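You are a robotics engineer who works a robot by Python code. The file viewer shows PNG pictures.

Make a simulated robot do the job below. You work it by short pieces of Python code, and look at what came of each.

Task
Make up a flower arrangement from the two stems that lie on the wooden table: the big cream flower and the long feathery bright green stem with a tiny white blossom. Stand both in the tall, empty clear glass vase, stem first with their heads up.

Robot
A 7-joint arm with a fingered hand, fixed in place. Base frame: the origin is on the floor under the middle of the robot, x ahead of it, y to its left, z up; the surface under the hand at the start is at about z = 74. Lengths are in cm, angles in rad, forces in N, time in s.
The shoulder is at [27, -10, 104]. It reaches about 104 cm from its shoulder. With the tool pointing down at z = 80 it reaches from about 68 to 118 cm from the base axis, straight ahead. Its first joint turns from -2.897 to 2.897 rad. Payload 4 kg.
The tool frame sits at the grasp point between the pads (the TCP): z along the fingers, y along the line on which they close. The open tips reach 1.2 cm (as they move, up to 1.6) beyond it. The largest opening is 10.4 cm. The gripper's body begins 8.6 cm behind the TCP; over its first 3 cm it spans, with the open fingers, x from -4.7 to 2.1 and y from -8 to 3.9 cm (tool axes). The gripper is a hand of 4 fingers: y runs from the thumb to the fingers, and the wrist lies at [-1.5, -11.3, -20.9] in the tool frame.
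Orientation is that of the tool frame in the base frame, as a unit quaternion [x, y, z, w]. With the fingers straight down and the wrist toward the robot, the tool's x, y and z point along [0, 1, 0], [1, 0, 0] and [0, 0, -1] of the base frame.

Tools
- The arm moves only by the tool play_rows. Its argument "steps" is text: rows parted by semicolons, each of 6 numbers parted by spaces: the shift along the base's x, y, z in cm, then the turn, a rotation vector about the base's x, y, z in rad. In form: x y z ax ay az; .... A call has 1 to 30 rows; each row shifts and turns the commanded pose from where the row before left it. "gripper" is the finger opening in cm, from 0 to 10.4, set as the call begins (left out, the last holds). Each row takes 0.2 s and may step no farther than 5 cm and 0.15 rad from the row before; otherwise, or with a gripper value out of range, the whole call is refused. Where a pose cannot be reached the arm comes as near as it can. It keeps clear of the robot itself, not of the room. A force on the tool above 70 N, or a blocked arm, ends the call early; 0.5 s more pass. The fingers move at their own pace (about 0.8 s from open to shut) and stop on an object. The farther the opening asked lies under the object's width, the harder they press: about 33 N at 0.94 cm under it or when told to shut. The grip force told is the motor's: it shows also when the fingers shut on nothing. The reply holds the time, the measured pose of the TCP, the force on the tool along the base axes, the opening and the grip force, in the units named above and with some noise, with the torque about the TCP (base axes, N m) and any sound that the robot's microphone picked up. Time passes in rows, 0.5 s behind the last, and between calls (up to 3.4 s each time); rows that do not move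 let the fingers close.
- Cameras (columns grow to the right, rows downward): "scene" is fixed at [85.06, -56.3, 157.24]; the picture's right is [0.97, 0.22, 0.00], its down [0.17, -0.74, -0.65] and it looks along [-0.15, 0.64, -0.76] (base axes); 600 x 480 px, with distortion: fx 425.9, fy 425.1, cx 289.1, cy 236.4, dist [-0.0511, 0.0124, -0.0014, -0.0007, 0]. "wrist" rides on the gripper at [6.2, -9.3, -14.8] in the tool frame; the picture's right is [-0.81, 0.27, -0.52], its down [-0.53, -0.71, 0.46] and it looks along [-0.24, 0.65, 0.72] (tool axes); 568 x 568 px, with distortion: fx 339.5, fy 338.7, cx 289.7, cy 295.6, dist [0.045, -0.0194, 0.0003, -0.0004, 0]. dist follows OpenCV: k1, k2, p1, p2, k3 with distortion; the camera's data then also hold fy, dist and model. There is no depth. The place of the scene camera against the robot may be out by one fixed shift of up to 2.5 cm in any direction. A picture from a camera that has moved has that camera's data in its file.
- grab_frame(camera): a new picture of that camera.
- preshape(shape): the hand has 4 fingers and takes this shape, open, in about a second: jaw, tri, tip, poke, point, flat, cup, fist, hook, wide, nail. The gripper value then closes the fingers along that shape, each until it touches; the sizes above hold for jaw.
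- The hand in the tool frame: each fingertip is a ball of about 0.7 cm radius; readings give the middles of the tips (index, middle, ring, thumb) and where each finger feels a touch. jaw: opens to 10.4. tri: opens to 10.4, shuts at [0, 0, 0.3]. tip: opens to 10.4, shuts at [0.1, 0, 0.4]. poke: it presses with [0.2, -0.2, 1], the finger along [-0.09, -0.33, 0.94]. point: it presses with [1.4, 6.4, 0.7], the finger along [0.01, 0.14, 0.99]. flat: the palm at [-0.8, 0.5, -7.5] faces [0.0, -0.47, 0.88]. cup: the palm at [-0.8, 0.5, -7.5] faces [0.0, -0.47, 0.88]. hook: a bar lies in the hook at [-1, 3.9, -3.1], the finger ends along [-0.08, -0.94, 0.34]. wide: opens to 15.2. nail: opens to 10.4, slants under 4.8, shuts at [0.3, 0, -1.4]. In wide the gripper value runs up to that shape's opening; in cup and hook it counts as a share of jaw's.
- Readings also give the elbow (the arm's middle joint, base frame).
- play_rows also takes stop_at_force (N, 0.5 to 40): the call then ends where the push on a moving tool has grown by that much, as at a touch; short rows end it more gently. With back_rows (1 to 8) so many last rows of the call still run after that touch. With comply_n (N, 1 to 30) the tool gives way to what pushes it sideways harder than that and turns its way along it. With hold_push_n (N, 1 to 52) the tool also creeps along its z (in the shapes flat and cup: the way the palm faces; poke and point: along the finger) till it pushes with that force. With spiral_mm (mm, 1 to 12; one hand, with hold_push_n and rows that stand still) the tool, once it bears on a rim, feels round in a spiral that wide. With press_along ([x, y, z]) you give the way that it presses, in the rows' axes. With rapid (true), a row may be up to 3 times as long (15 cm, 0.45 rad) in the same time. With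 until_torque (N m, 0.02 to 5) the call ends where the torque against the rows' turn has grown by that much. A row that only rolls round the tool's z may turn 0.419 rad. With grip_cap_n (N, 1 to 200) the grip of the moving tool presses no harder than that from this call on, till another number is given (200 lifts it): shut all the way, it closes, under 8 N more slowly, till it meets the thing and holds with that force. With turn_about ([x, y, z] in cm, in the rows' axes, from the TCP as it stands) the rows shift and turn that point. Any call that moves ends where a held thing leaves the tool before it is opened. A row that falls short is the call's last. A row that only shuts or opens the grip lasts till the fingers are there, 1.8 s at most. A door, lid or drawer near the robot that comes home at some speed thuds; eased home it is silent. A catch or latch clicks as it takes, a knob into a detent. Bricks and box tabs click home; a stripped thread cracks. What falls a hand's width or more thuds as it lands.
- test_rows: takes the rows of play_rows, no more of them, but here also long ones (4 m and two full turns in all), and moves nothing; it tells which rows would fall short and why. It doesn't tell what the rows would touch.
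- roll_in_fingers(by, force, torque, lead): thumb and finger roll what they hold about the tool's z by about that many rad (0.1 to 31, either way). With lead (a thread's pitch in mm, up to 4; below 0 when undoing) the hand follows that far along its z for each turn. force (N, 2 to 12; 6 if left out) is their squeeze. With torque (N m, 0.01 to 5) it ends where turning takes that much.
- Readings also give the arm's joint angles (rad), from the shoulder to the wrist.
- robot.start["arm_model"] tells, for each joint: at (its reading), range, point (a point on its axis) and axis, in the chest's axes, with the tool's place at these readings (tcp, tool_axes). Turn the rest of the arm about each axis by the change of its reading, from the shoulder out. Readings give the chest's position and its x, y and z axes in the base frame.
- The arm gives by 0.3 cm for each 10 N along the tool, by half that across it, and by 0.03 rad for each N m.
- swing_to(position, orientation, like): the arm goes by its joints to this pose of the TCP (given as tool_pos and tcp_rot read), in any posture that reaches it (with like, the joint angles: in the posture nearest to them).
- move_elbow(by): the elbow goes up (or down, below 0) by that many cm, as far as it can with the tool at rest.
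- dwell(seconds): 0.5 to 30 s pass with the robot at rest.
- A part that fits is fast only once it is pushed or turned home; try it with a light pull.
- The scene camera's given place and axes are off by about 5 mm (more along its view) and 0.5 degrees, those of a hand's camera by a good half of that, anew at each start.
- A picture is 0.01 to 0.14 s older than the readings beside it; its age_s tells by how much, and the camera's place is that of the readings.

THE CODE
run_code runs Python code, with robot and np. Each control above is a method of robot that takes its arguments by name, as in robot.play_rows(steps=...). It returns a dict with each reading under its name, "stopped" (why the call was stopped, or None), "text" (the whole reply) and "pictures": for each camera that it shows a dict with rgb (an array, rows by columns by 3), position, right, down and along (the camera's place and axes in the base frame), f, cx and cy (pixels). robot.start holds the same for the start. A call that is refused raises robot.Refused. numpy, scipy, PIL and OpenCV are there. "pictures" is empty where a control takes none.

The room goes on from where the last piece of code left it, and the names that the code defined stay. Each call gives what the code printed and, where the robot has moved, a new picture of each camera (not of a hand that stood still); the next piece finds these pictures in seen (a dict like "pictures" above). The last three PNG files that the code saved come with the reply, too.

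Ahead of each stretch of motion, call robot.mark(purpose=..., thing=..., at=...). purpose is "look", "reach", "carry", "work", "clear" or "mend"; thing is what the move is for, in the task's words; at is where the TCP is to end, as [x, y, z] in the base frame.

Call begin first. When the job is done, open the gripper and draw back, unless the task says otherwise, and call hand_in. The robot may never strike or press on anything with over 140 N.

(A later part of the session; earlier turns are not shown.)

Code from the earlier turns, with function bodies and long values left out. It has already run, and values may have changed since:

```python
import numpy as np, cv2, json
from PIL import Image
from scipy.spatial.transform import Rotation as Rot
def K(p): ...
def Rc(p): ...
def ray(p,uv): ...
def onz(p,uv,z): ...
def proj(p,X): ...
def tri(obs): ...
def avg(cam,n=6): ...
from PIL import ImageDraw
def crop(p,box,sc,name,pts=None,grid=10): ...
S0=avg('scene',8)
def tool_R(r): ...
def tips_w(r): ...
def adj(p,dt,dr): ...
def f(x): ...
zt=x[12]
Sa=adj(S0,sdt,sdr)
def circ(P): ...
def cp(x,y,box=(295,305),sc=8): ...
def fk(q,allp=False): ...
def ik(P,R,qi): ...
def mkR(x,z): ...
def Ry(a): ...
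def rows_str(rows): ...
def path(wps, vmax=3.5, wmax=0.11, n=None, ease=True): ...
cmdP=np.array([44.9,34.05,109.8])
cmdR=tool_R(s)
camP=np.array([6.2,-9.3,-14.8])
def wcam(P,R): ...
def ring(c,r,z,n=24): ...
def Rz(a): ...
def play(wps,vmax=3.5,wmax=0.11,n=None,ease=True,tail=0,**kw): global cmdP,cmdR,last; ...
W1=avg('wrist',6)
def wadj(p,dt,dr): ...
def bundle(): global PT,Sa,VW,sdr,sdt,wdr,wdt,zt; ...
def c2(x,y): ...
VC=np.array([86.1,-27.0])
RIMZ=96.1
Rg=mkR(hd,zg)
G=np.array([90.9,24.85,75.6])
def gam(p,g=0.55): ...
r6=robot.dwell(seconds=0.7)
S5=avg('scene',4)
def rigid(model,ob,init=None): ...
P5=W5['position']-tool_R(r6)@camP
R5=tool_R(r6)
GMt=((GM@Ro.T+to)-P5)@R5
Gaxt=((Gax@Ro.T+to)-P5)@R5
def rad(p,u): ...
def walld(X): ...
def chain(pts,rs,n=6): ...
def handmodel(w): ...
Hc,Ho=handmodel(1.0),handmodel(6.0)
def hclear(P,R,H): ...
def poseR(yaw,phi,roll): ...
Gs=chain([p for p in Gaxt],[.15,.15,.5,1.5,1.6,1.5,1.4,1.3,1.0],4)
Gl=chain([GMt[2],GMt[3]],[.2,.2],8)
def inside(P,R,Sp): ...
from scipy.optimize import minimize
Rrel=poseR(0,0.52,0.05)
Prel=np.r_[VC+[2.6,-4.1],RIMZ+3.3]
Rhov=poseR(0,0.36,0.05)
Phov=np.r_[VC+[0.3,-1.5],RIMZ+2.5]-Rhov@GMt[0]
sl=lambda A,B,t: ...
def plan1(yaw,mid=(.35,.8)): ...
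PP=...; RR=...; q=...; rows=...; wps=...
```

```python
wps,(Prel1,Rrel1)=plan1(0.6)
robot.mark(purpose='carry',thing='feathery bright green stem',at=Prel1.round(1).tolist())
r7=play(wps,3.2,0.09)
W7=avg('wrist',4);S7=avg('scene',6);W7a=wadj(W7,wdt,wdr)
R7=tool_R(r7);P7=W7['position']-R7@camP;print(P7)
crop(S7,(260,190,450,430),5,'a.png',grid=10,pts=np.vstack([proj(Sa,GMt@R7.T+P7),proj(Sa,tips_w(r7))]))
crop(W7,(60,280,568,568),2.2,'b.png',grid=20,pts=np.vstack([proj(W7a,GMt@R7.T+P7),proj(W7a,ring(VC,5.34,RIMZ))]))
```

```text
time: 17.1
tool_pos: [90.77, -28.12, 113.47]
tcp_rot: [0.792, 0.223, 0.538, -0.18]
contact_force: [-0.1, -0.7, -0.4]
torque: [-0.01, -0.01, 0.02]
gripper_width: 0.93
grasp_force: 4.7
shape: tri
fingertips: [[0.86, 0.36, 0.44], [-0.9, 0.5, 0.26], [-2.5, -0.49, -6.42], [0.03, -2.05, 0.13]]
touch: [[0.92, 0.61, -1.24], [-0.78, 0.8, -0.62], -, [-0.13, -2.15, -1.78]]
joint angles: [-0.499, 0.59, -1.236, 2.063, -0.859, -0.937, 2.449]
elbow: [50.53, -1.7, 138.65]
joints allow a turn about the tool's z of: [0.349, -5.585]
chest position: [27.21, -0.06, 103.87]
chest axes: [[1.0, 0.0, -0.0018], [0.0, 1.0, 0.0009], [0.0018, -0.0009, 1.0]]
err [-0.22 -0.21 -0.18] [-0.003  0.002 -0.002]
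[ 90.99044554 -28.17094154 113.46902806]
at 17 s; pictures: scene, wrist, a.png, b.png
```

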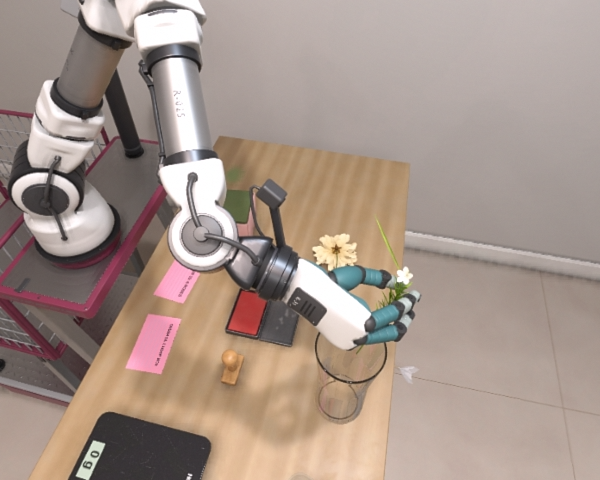

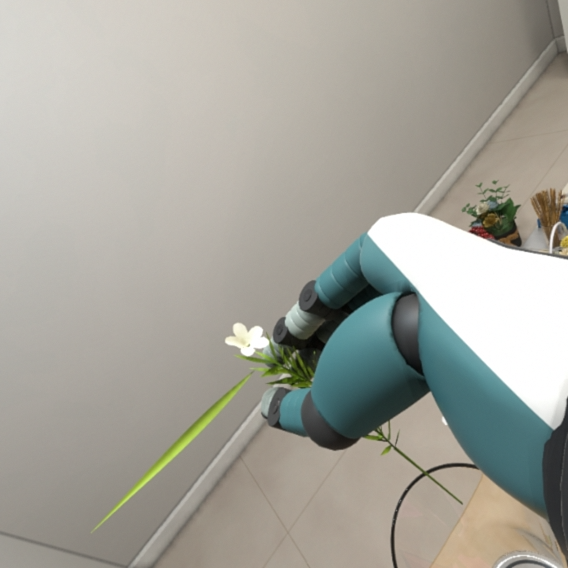

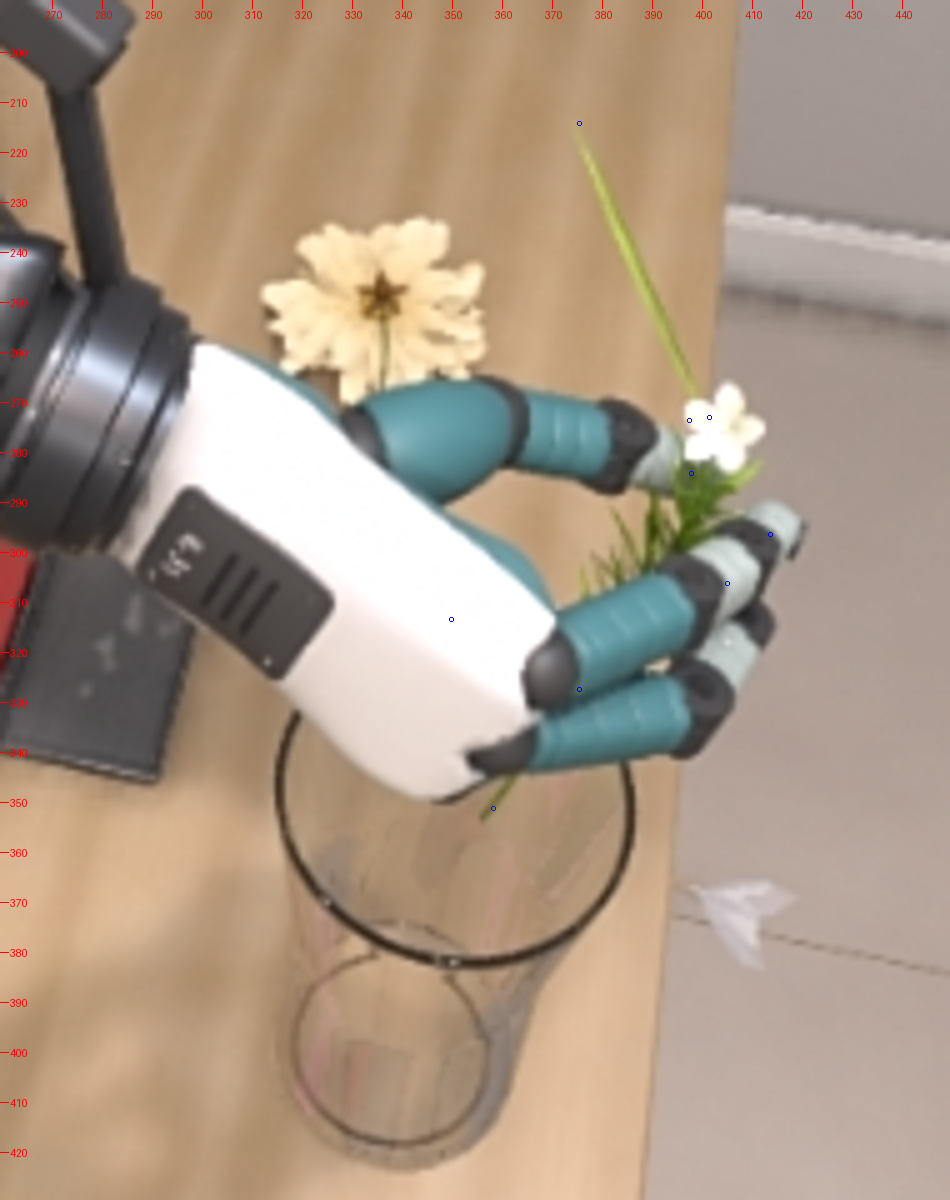

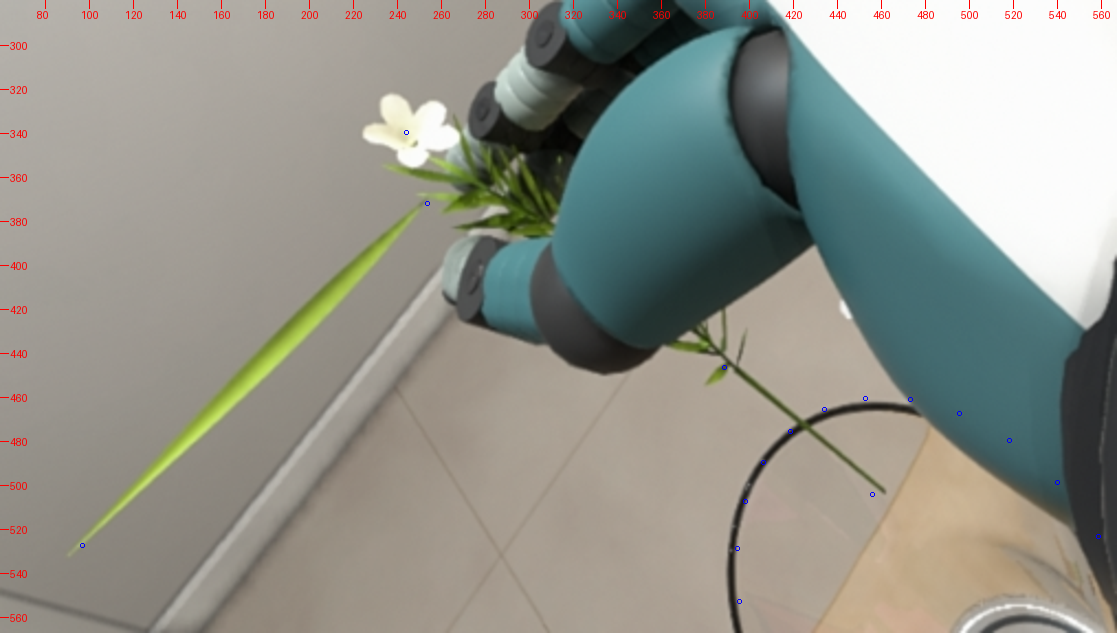

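```python
def overlay(p,cam,P,R,H,box,sc,name):
    crop(p,box,sc,name);im=Image.open(name);d=ImageDraw.Draw(im)
    X=H[:,:3]@R.T+P;uv=proj(cam,X);dep=(X-cam['position'])@cam['along']
    for (u,v),r in zip(uv,H[:,3]*cam['f']/dep*sc):
        x=(u-box[0]+.5)*sc;y=(v-box[1]+.5)*sc;d.ellipse([x-r,y-r,x+r,y+r],outline=(255,0,0))
    im.save(name)
overlay(S7,Sa,P7,R7,Hc,(260,220,450,380),5,'a.png')
overlay(S5,Sa,P5,R5,Hc,(365,140,425,225),11,'b.png')
for k,a_,b_ in [('foot',(356,353.6),(462,503)),('leaf tip',(375,215.5),(89.5,532.5)),('blos',(404,275),(246.5,340))]:
    X,res=tri([(Sa,a_),(W7a,b_)]);print(k,X.round(2),res,((X-P7)@R7).round(2))
rw=[cp(*a,(60,280),2.2) for a in [(738,625),(731,560),(740,505),(765,460),(805,425),(860,407),(915,411)]]
for z in (RIMZ-.3,RIMZ,RIMZ+.3): print(z,circ([onz(W7a,u,z) for u in rw]),[round(np.linalg.norm(onz(W7a,u,z)[:2]-VC),2) for u in rw])
```

```text
foot [ 86.95 -28.7   98.24] [0.03 0.03] [-15.59  -1.08   2.01]
leaf tip [ 85.68 -21.17 119.35] [0.16 0.16] [ 4.91 -9.02 -2.52]
blos [ 89.82 -27.6  117.16] [0.02 0.02] [ 3.16 -1.28 -1.92]
95.8 (array([ 86.39, -26.69]), np.float64(5.25), np.float64(0.02)) [np.float64(5.64), np.float64(5.67), np.float64(5.65), np.float64(5.5), np.float64(5.35), np.float64(5.22), np.float64(5.09)]
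96.1 (array([ 86.28, -26.69]), np.float64(5.19), np.float64(0.02)) [np.float64(5.52), np.float64(5.53), np.float64(5.5), np.float64(5.35), np.float64(5.21), np.float64(5.1), np.float64(5.0)]
96.39999999999999 (array([ 86.18, -26.7 ]), np.float64(5.14), np.float64(0.02)) [np.float64(5.41), np.float64(5.39), np.float64(5.34), np.float64(5.19), np.float64(5.06), np.float64(4.98), np.float64(4.91)]
at 17 s; pictures: a.png, b.png
```

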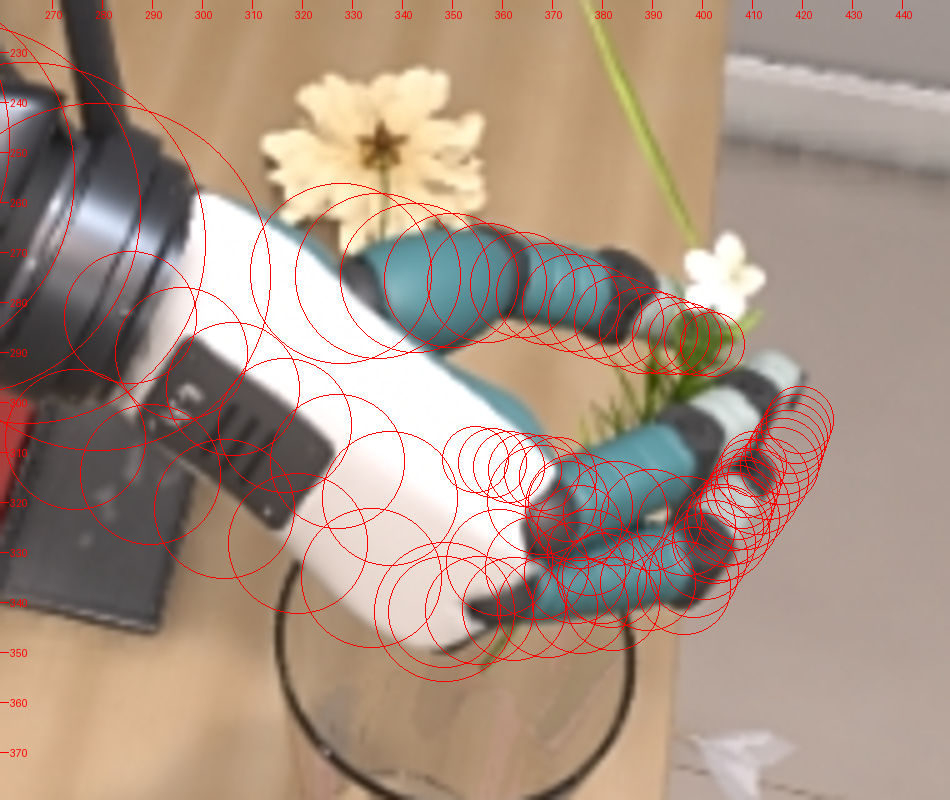

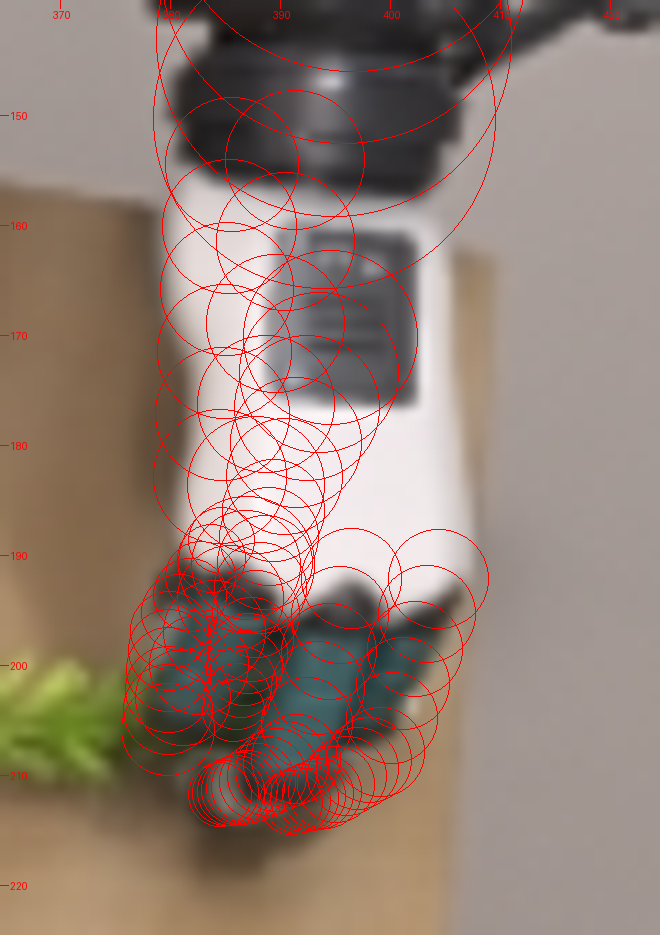

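```python
VC=np.array([86.2,-26.9])
Gaxt2=Gaxt+np.outer(np.linspace(1,0,len(Gaxt)),[-.29,.17,-.27])+np.outer(np.linspace(0,1,len(Gaxt)),[-.16,.22,.3])
Gs=chain([p for p in Gaxt2],[.15,.15,.5,1.5,1.6,1.5,1.4,1.3,1.0],4)
yaw=0.6
for leafmax in (7,6,5.3):
    def un(x): return np.r_[VC+x[:2],RIMZ+x[2]],poseR(yaw,x[3],x[4])
    def con(x):
        P,R=un(x);lt=GMt[3]@R.T+P
        return np.r_[hclear(P,R,Hc)-.7,hclear(P,R,handmodel(4.5))-.7,inside(P,R,Gs)-.4,inside(P,R,Gl)-.3,leafmax-np.linalg.norm(lt[:2]-VC)]
    o=minimize(lambda x:(Gaxt2[4]@un(x)[1].T+un(x)[0])[2],np.r_[Prel1[:2]-VC,3.3,.52,.05],constraints={'type':'ineq','fun':con},method='SLSQP')
    P,R=un(o.x);print(leafmax,o.x.round(2),con(o.x).min().round(2),'foot',(Gaxt2[0]@R.T+P-np.r_[VC,zt]).round(1),'mid',(Gaxt2[4]@R.T+P-np.r_[VC,zt]).round(1),'leaf',(GMt[[2,3]]@R.T+P-np.r_[VC,zt]).round(1).tolist())
    if leafmax==6: Prel1,Rrel1=P,R
rows,PP,RR=path([(cmdP,cmdR),(Prel1,Rrel1)],n=10)
for p,r in zip(PP,RR):
    R=r.as_matrix();print(p.round(1),hclear(p,R,Hc).min().round(2),inside(p,R,Gs).min().round(2))
```

```text
7 [ 4.87 -0.62  3.17  0.53 -0.02] -0.0 foot [-0.7 -3.4 10.7] mid [ 2.8 -1.4 22. ] leaf [[3.4, 1.1, 27.8], [-0.0, 7.0, 30.6]]
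6 [ 4.43 -1.43  3.31  0.49  0.02] -0.0 foot [-1.  -3.4 10.6] mid [ 2.4 -2.1 22.1] leaf [[2.9, 0.2, 28.0], [-0.4, 6.0, 31.1]]
5.3 [ 4.19 -1.98  3.33  0.48  0.08] -0.0 foot [-1.6 -3.1 10.7] mid [ 2.  -2.4 22.2] leaf [[2.8, -0.4, 28.1], [-0.3, 5.3, 31.5]]
[ 91.  -27.9 113.7] 14.02 3.99
[ 91.  -27.9 113. ] 13.44 3.67
[ 90.9 -28.  111.7] 12.2 3.2
[ 90.9 -28.  110. ] 10.55 2.76
[ 90.9 -28.1 108.3] 8.9 2.31
[ 90.8 -28.1 106.5] 7.26 1.91
[ 90.8 -28.2 104.8] 5.63 1.5
[ 90.7 -28.2 103.1] 4.01 1.09
[ 90.7 -28.3 101.3] 2.44 0.72
[ 90.6 -28.3 100. ] 1.24 0.5
[ 90.6 -28.3  99.4] 0.7 0.4
at 17 s; pictures: none, as the robot has not moved
```

```python
robot.mark(purpose='carry',thing='feathery bright green stem',at=Prel1.round(1).tolist())
r8=play([(Prel1+[-.05,.15,.1],Rrel1)],n=11)
W8=avg('wrist',4);S8=avg('scene',6);W8a=wadj(W8,wdt,wdr)
R8=tool_R(r8);P8=W8['position']-R8@camP;print(P8)
crop(S8,(280,250,430,430),6,'a.png',grid=10)
crop(W8,(60,250,568,568),2.2,'b.png',grid=20,pts=proj(W8a,ring(VC,5.3,RIMZ)))
```

```text
time: 20.4
tool_pos: [90.45, -28.08, 99.7]
tcp_rot: [0.822, 0.24, 0.491, -0.158]
contact_force: [-0.3, 0.6, -0.6]
torque: [-0.03, 0.01, 0.01]
gripper_width: 0.93
grasp_force: 4.9
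shape: tri
fingertips: [[0.86, 0.36, 0.44], [-0.9, 0.5, 0.26], [-2.5, -0.49, -6.42], [0.03, -2.05, 0.13]]
touch: [[0.91, 0.55, -1.21], [-0.8, 0.83, -0.61], -, [0.0, -2.16, -1.74]]
joint angles: [-0.408, 0.848, -1.121, 2.138, -0.649, -1.086, 2.269]
elbow: [58.76, -0.15, 130.94]
joints allow a turn about the tool's z of: [0.524, -5.585]
chest position: [27.22, -0.05, 103.87]
chest axes: [[1.0, 0.0, -0.0018], [0.0, 1.0, 0.0008], [0.0018, -0.0008, 1.0]]
err [-0.13  0.1   0.19] [ 0.004 -0.    -0.006]
[ 90.51337782 -28.41126296  99.6776508 ]
at 20 s; pictures: scene, wrist, a.png, b.png
```

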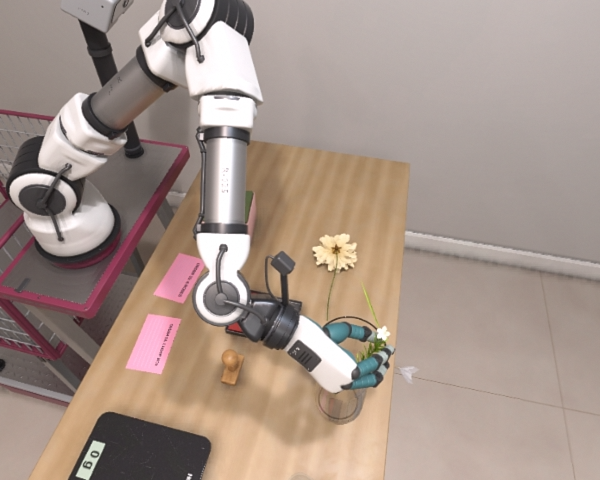

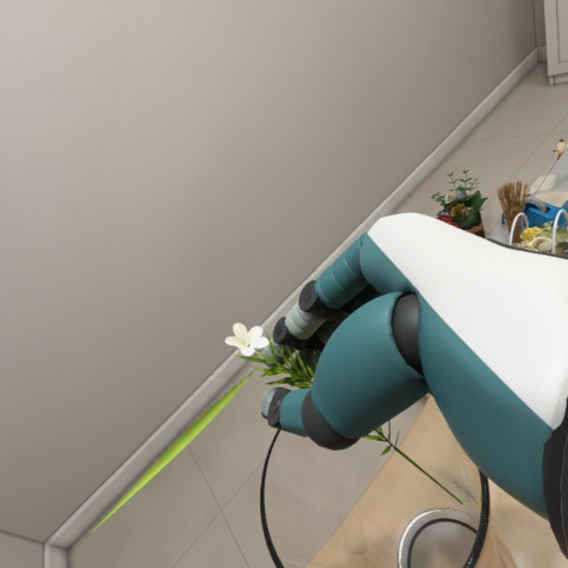

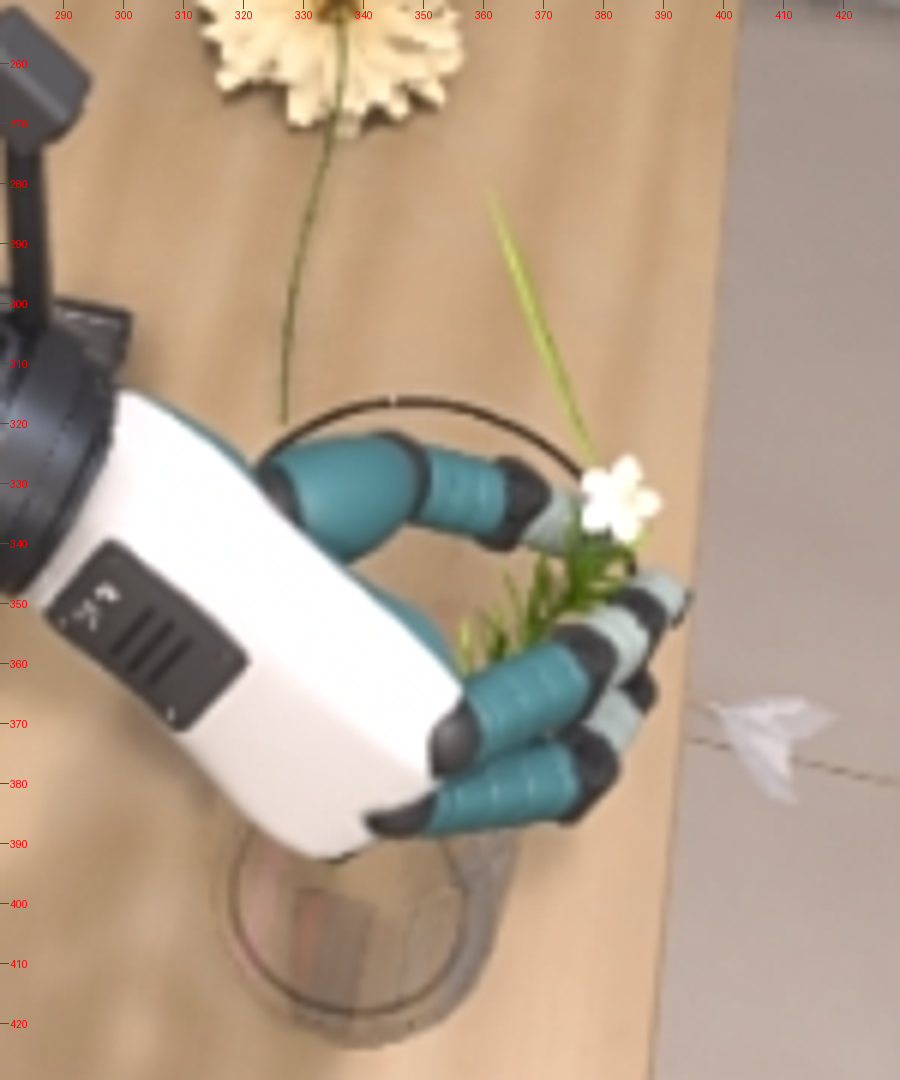

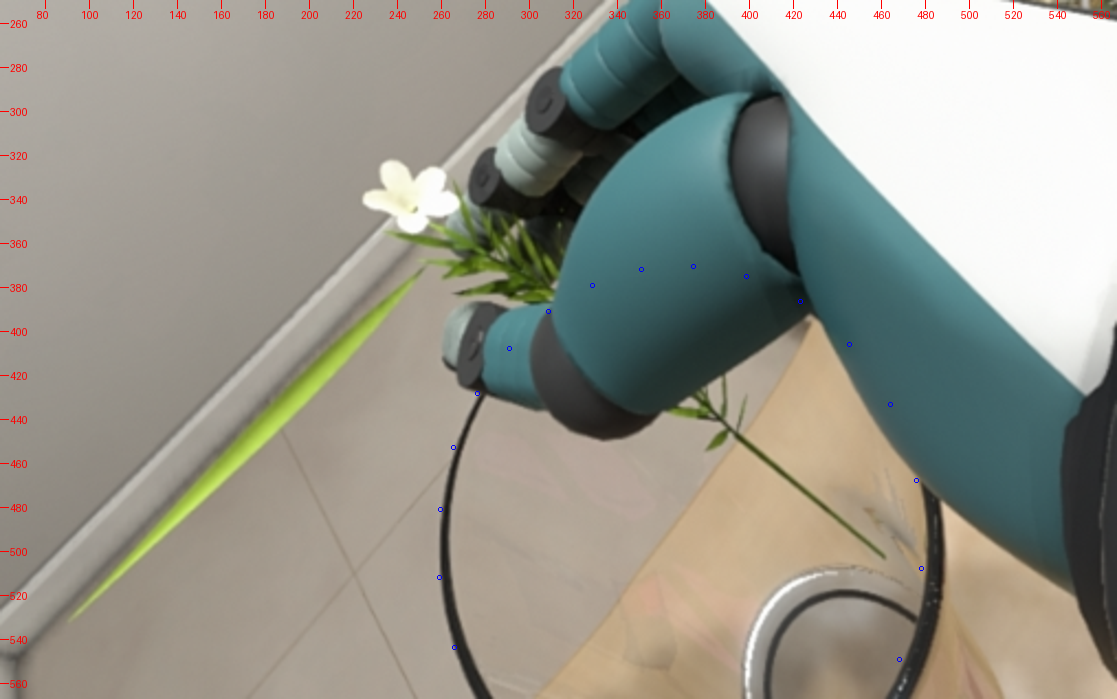

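```python
robot.mark(purpose='clear',thing='feathery bright green stem',at=cmdP.round(1).tolist())
r9=robot.play_rows(steps='0 0 0 0 0 0; 0 0 0 0 0 0; 0 0 0 0 0 0',gripper=3.6);print(r9['text'])
W9=avg('wrist',4);S9=avg('scene',6);W9a=wadj(W9,wdt,wdr)
crop(S9,(280,250,430,430),6,'a.png',grid=10)
crop(W9,(60,250,568,568),2.2,'b.png',grid=20)
```

```text
time: 22.0
tool_pos: [90.45, -28.1, 99.69]
tcp_rot: [0.822, 0.24, 0.491, -0.158]
contact_force: [0.3, -0.7, 0.0]
mean force: [0.24, -0.16, -0.09]
torque: [0.02, -0.02, -0.04]
gripper_width: 3.74
grasp_force: 0.0
shape: tri
fingertips: [[0.91, 2.47, 0.36], [-0.85, 2.51, 0.29], [-2.54, -0.72, -5.6], [0.04, -2.67, 0.32]]
joint angles: [-0.408, 0.848, -1.121, 2.138, -0.651, -1.086, 2.269]
elbow: [58.76, -0.15, 130.94]
joints allow a turn about the tool's z of: [0.524, -5.585]
chest position: [27.22, -0.06, 103.87]
chest axes: [[1.0, 0.0, -0.0019], [0.0, 1.0, 0.0008], [0.0019, -0.0008, 1.0]]
at 22 s; pictures: scene, wrist, a.png, b.png
```

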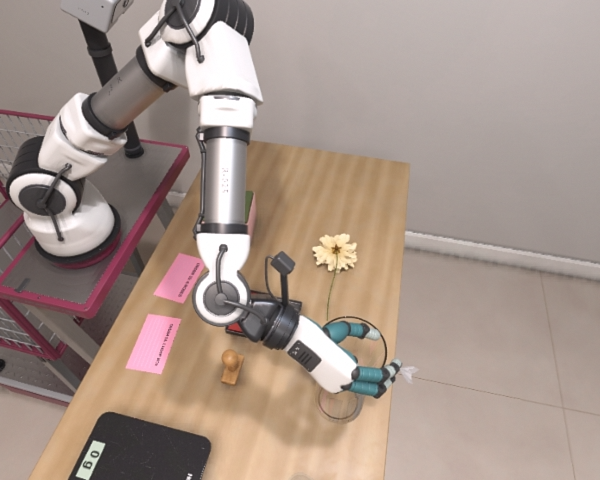

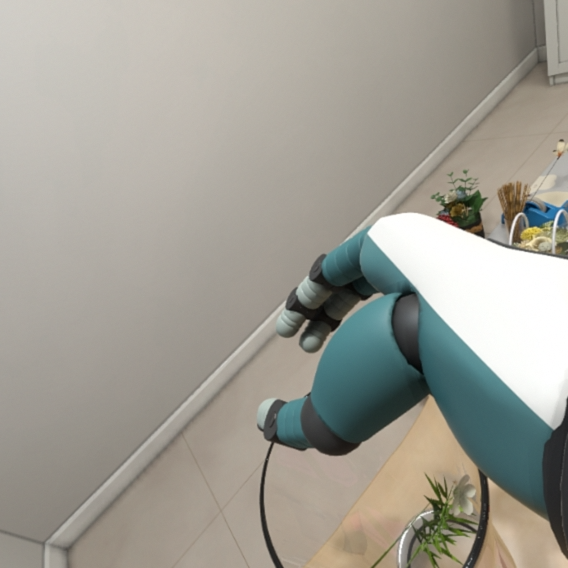

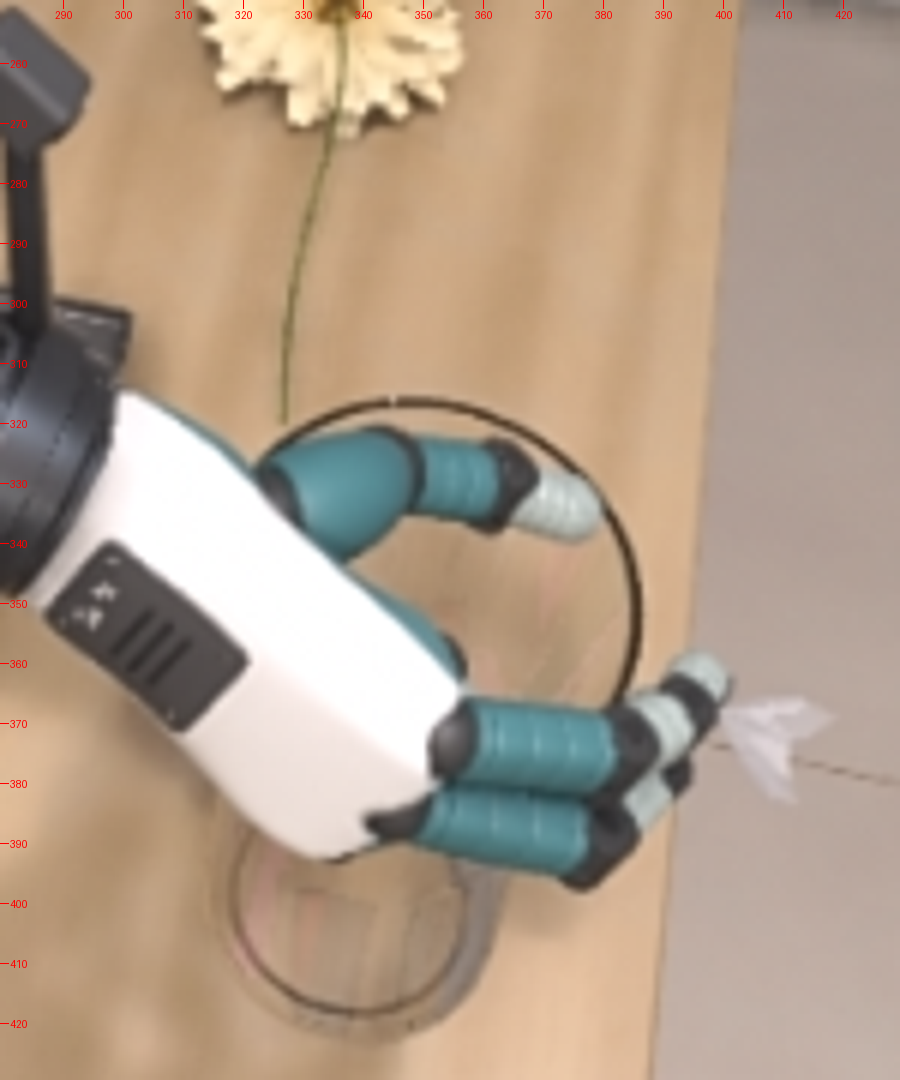

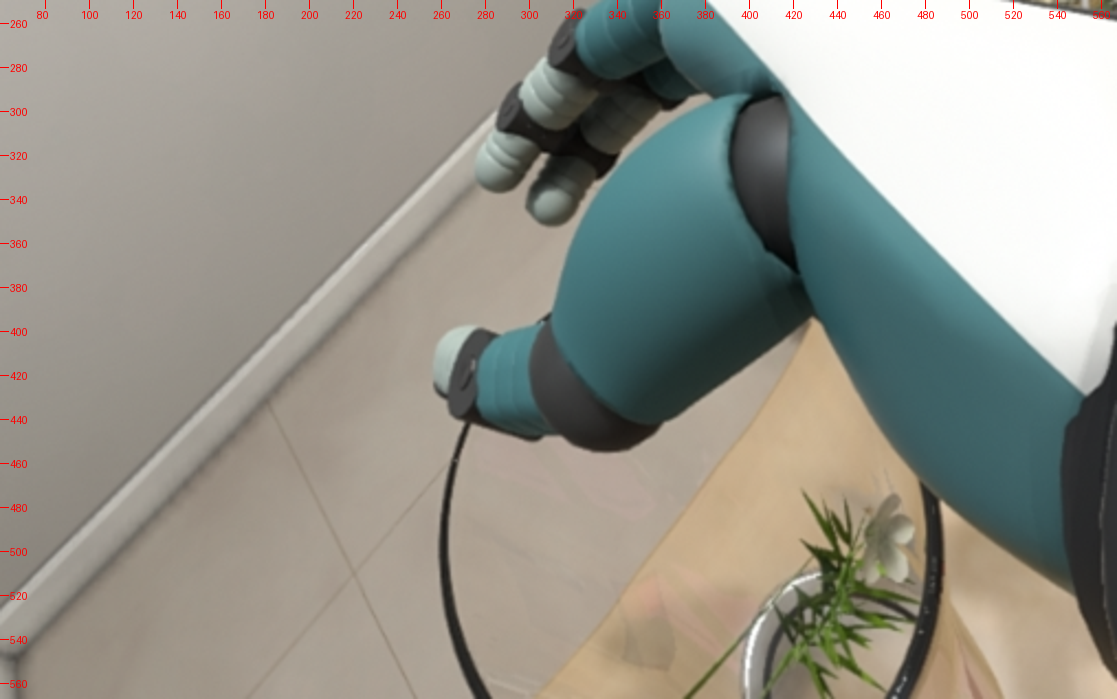

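```python
FS=np.array([PT['knob'],[80.39,5.16,77.51],[80.66,3.81,77.39],[80.86,1.25,77.5],[80.85,-1.0,77.4],[80.71,-2.56,77.0],[80.59,-4.06,76.07],[80.52,-5.68,75.25],[80.64,-7.44,74.73],[80.84,-9.01,74.43],PT['cfoot']])
def flowerR(th,az=np.pi/2+.03):
    hd=np.array([np.cos(az),np.sin(az),0]);return mkR(hd,-hd*np.sin(th)+np.array([0,0,-np.cos(th)]))
F=np.array([80.8,1.5,77.7]);Rf=flowerR(np.radians(20))
tiles=[]
for P,R in [(np.array([80,-6,92.]),flowerR(0.0)),(np.array([80,-3,88.]),flowerR(.15)),(np.array([80.5,-1,86.]),flowerR(.3)),(F+[0,0,7],Rf),(F+[0,0,5],Rf),(F+[0,0,3],Rf)]:
    im=W9['rgb'].copy();c=wcam(P,R)
    for T in (FS,ring((80,6.8),5.5,75.8)): cv2.polylines(im,[proj(c,T).round().astype(np.int32)],False,(255,0,0),2)
    cv2.circle(im,tuple(proj(c,F)[0].round().astype(int).tolist()),4,(0,0,255),-1)
    tiles.append(cv2.resize(im,(400,400)))
Image.fromarray(np.vstack([np.hstack(tiles[:3]),np.hstack(tiles[3:])])).save('a.png')
crop(S0,(305,225,365,285),16,'b.png',grid=5)
crop(W1,(225,240,320,345),10,'c.png',grid=5)
```

```text
at 22 s; pictures: a.png, b.png, c.png
```

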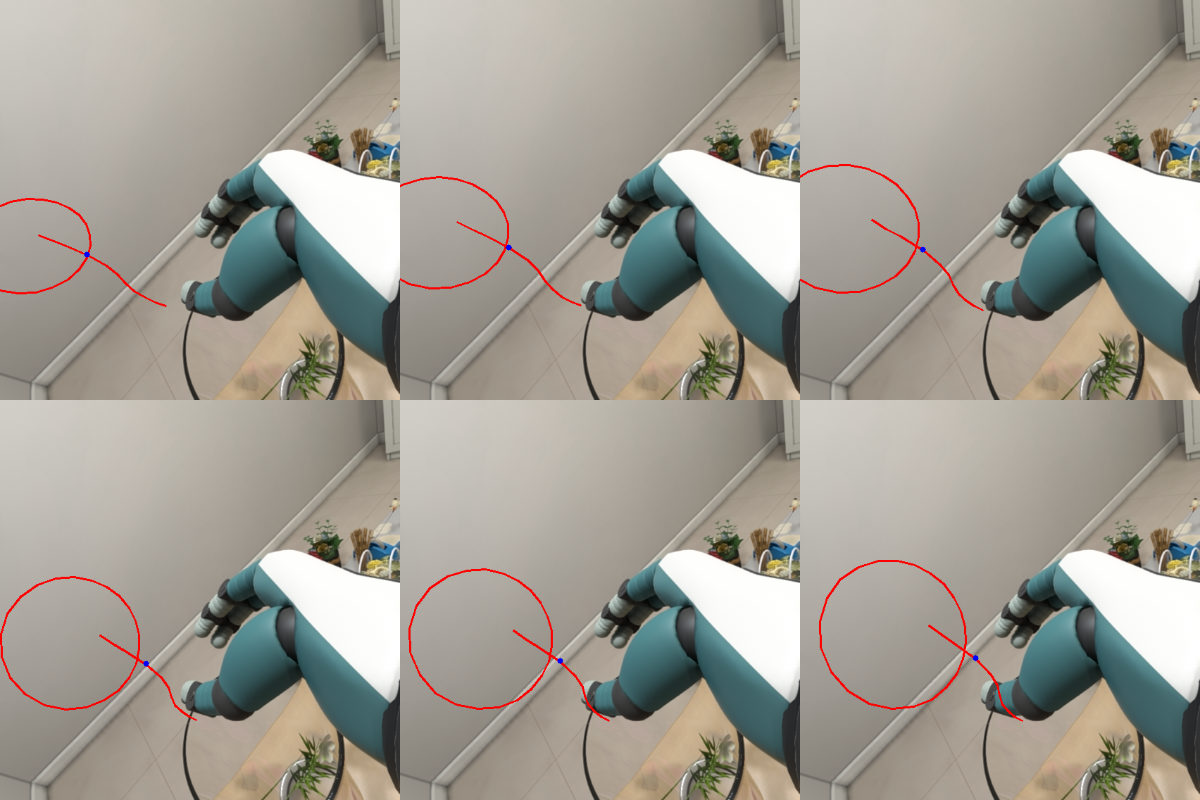

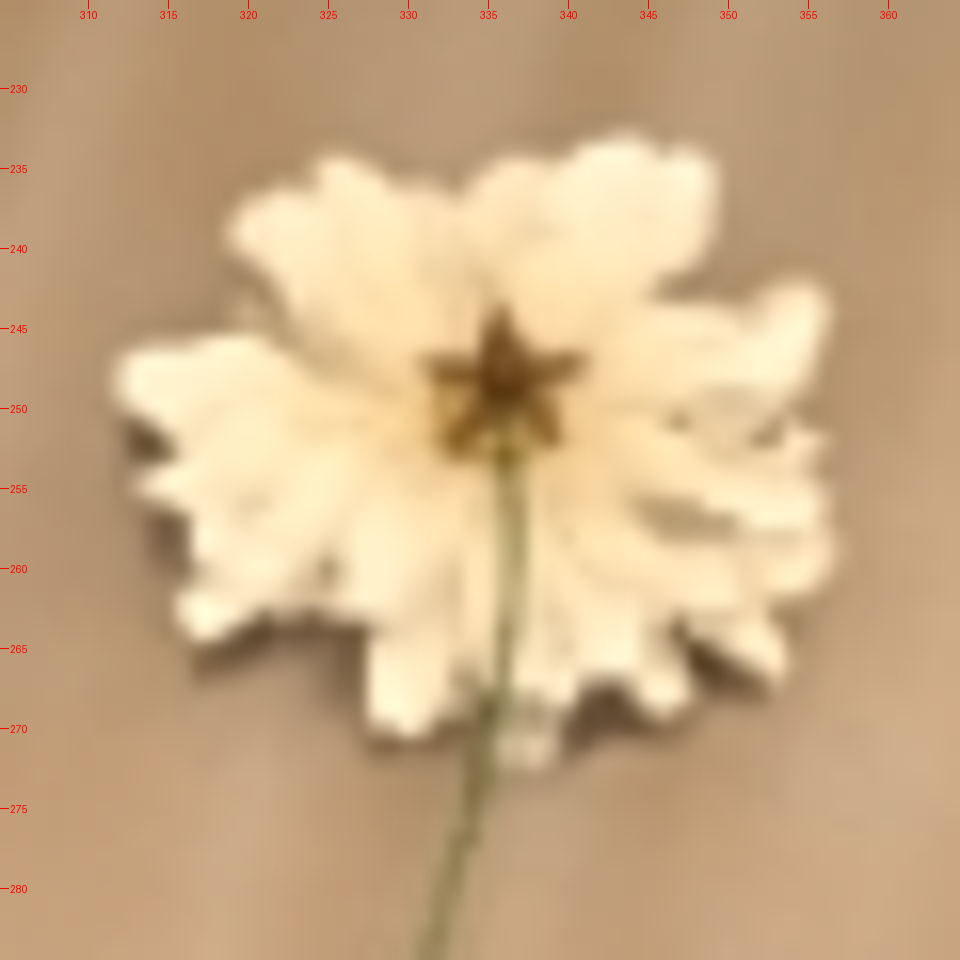

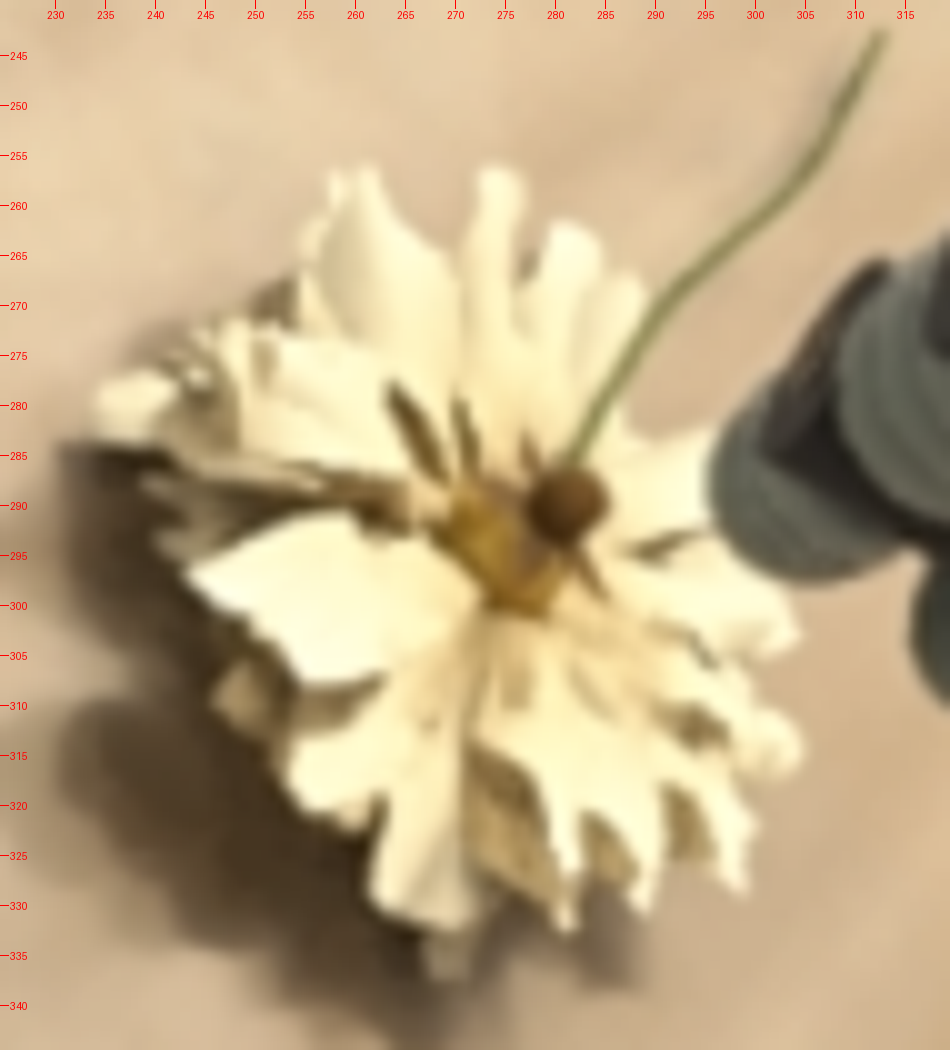

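```python
H36=handmodel(3.8)
wps=[(cmdP+[-0.6,1.5,4.0],sl(cmdR,Rf,.05)),(np.array([85,-13,102.]),sl(cmdR,Rf,.45)),(np.array([81.5,-1.5,92.]),sl(cmdR,Rf,.87)),(F+[0,0,7],Rf)]
rows,PP,RR=path([(cmdP,cmdR)]+wps,3.5,0.11)
q=np.array(r9['joint angles'])
for p,r in zip(PP,RR):
    R=r.as_matrix();q,e=ik(p,R,q);print(p.round(1),hclear(p,R,H36).min().round(1),q.round(2),round(e,2),fk(q,True)[2][[3,5]].round(0).tolist())
print(len(rows),np.linalg.norm(rows[:,:3],axis=1).max(),np.linalg.norm(rows[:,3:],axis=1).max())
print(robot.test_rows(steps=rows_str(rows))['text'])
```

```text
[ 90.6 -28.2  99.5] 0.7 [-0.4   0.86 -1.11  2.13 -0.65 -1.09  2.27] 0.0 [[59.0, -0.0, 130.0], [68.0, -30.0, 108.0]]
[ 90.4 -27.8 100.9] 2.1 [-0.42  0.83 -1.14  2.13 -0.69 -1.06  2.27] 0.0 [[58.0, -0.0, 131.0], [68.0, -29.0, 110.0]]
[ 90.1 -27.  103.3] 4.7 [-0.47  0.78 -1.19  2.12 -0.77 -1.02  2.27] 0.0 [[56.0, 1.0, 133.0], [68.0, -29.0, 113.0]]
[ 89.5 -25.4 103.5] 5.3 [-0.53  0.77 -1.23  2.14 -0.8  -1.    2.24] 0.0 [[55.0, 2.0, 134.0], [68.0, -27.0, 114.0]]
[ 88.8 -23.5 103.4] 5.8 [-0.59  0.76 -1.27  2.16 -0.84 -0.97  2.19] 0.0 [[54.0, 4.0, 134.0], [68.0, -26.0, 114.0]]
[ 88.  -21.4 103.2] 5.6 [-0.67  0.75 -1.31  2.18 -0.88 -0.94  2.14] 0.0 [[53.0, 5.0, 134.0], [67.0, -24.0, 115.0]]
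[ 87.1 -19.1 103. ] 5.6 [-0.76  0.75 -1.36  2.2  -0.92 -0.9   2.1 ] 0.0 [[51.0, 7.0, 135.0], [67.0, -21.0, 116.0]]
[ 86.3 -16.7 102.6] 6.0 [-0.85  0.76 -1.41  2.21 -0.97 -0.86  2.07] 0.0 [[49.0, 9.0, 134.0], [67.0, -19.0, 117.0]]
[ 85.5 -14.6 102.3] 6.6 [-0.93  0.77 -1.45  2.22 -1.03 -0.81  2.04] 0.0 [[48.0, 11.0, 134.0], [67.0, -16.0, 117.0]]
[ 84.9 -12.6 101.9] 7.4 [-1.    0.78 -1.48  2.22 -1.09 -0.77  2.03] 0.0 [[46.0, 13.0, 134.0], [67.0, -14.0, 118.0]]
[ 84.3 -10.8 101.2] 8.3 [-1.06  0.8  -1.5   2.22 -1.15 -0.73  2.01] 0.0 [[45.0, 15.0, 133.0], [68.0, -12.0, 118.0]]
[ 83.7  -9.  100.2] 9.3 [-1.12  0.83 -1.51  2.21 -1.2  -0.7   2.  ] 0.0 [[44.0, 16.0, 132.0], [68.0, -9.0, 118.0]]
[83.2 -7.3 98.8] 10.3 [-1.16  0.87 -1.5   2.21 -1.23 -0.67  1.99] 0.0 [[43.0, 18.0, 131.0], [68.0, -7.0, 117.0]]
[82.7 -5.6 97.2] 11.6 [-1.2   0.91 -1.49  2.21 -1.26 -0.64  1.97] 0.0 [[43.0, 20.0, 130.0], [68.0, -5.0, 116.0]]
[82.2 -4.  95.4] 13.0 [-1.23  0.95 -1.47  2.2  -1.29 -0.62  1.97] 0.0 [[42.0, 21.0, 128.0], [68.0, -2.0, 115.0]]
[81.8 -2.5 93.4] 14.6 [-1.26  1.   -1.45  2.19 -1.31 -0.59  1.96] 0.0 [[42.0, 23.0, 127.0], [69.0, 0.0, 113.0]]
[81.4 -1.1 91.3] 16.4 [-1.28  1.04 -1.41  2.18 -1.34 -0.56  1.96] 0.0 [[41.0, 24.0, 125.0], [69.0, 2.0, 111.0]]
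[81.1  0.2 88.4] 18.4 [-1.3   1.11 -1.37  2.16 -1.33 -0.54  1.95] 0.0 [[41.0, 26.0, 122.0], [69.0, 5.0, 109.0]]
[80.9  1.1 85.9] 19.9 [-1.31  1.16 -1.33  2.15 -1.32 -0.52  1.93] 0.0 [[41.0, 27.0, 120.0], [69.0, 6.0, 106.0]]
[80.8  1.5 84.7] 20.6 [-1.31  1.19 -1.32  2.14 -1.32 -0.51  1.93] 0.0 [[41.0, 27.0, 119.0], [69.0, 7.0, 105.0]]
19 3.171574159337501 0.11638506541451783
every row is in reach
fingertips at the last pose, as now bent (base frame): [[83.1, 2.3, 84.0], [83.2, 0.8, 84.7], [80.0, 1.1, 90.8], [78.1, 1.4, 84.4]]
at 22 s; pictures: scene, wrist
```

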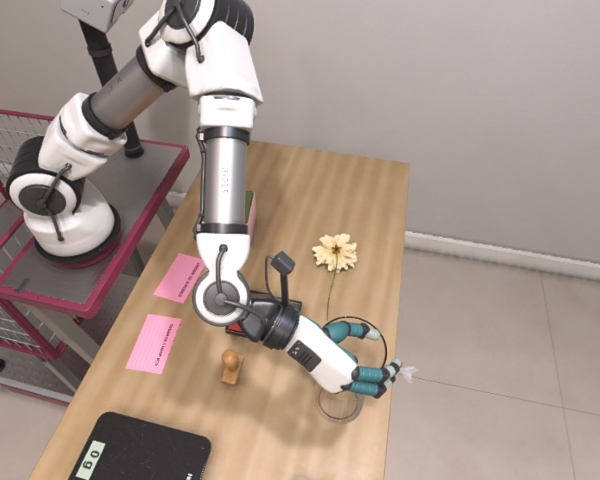

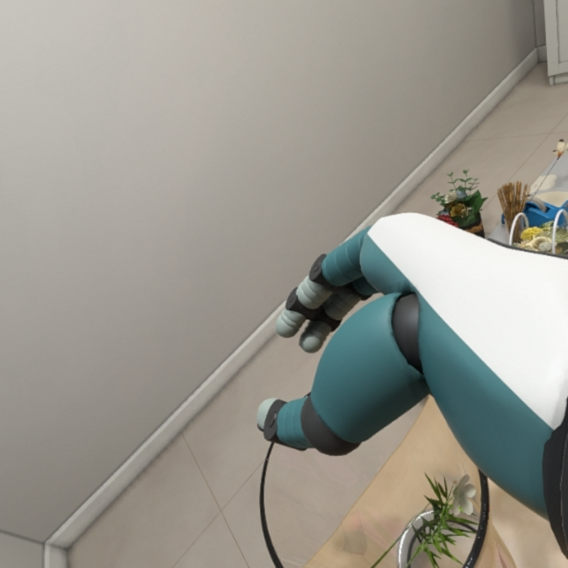

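```python
crop(S9,(0,0,220,320),3.5,'a.png',grid=20,pts=proj(Sa,fk(np.array(r9['joint angles']),True)[2][:4]))
for z in (76,80,84,88):
    b=onz(Sa,(134,153),z);print(z,b.round(1),proj(Sa,[[b[0],b[1],h] for h in (110,115,120,125,130)]).round(0).tolist(),onz(Sa,(76,240),z).round(1))
```

```text
76 [15.8 30.6 76. ] [[96.0, 40.0], [88.0, 19.0], [81.0, -4.0], [72.0, -29.0], [63.0, -56.0]] [17.3 -3.8 76. ]
80 [19.3 26.2 80. ] [[99.0, 50.0], [92.0, 28.0], [84.0, 5.0], [75.0, -21.0], [66.0, -48.0]] [20.6 -6.5 80. ]
84 [22.7 21.8 84. ] [[102.0, 60.0], [95.0, 38.0], [87.0, 14.0], [78.0, -12.0], [69.0, -40.0]] [23.9 -9.2 84. ]
88 [26.1 17.4 88. ] [[106.0, 72.0], [99.0, 49.0], [90.0, 25.0], [81.0, -2.0], [72.0, -31.0]] [ 27.3 -11.8  88. ]
at 22 s; pictures: a.png
```

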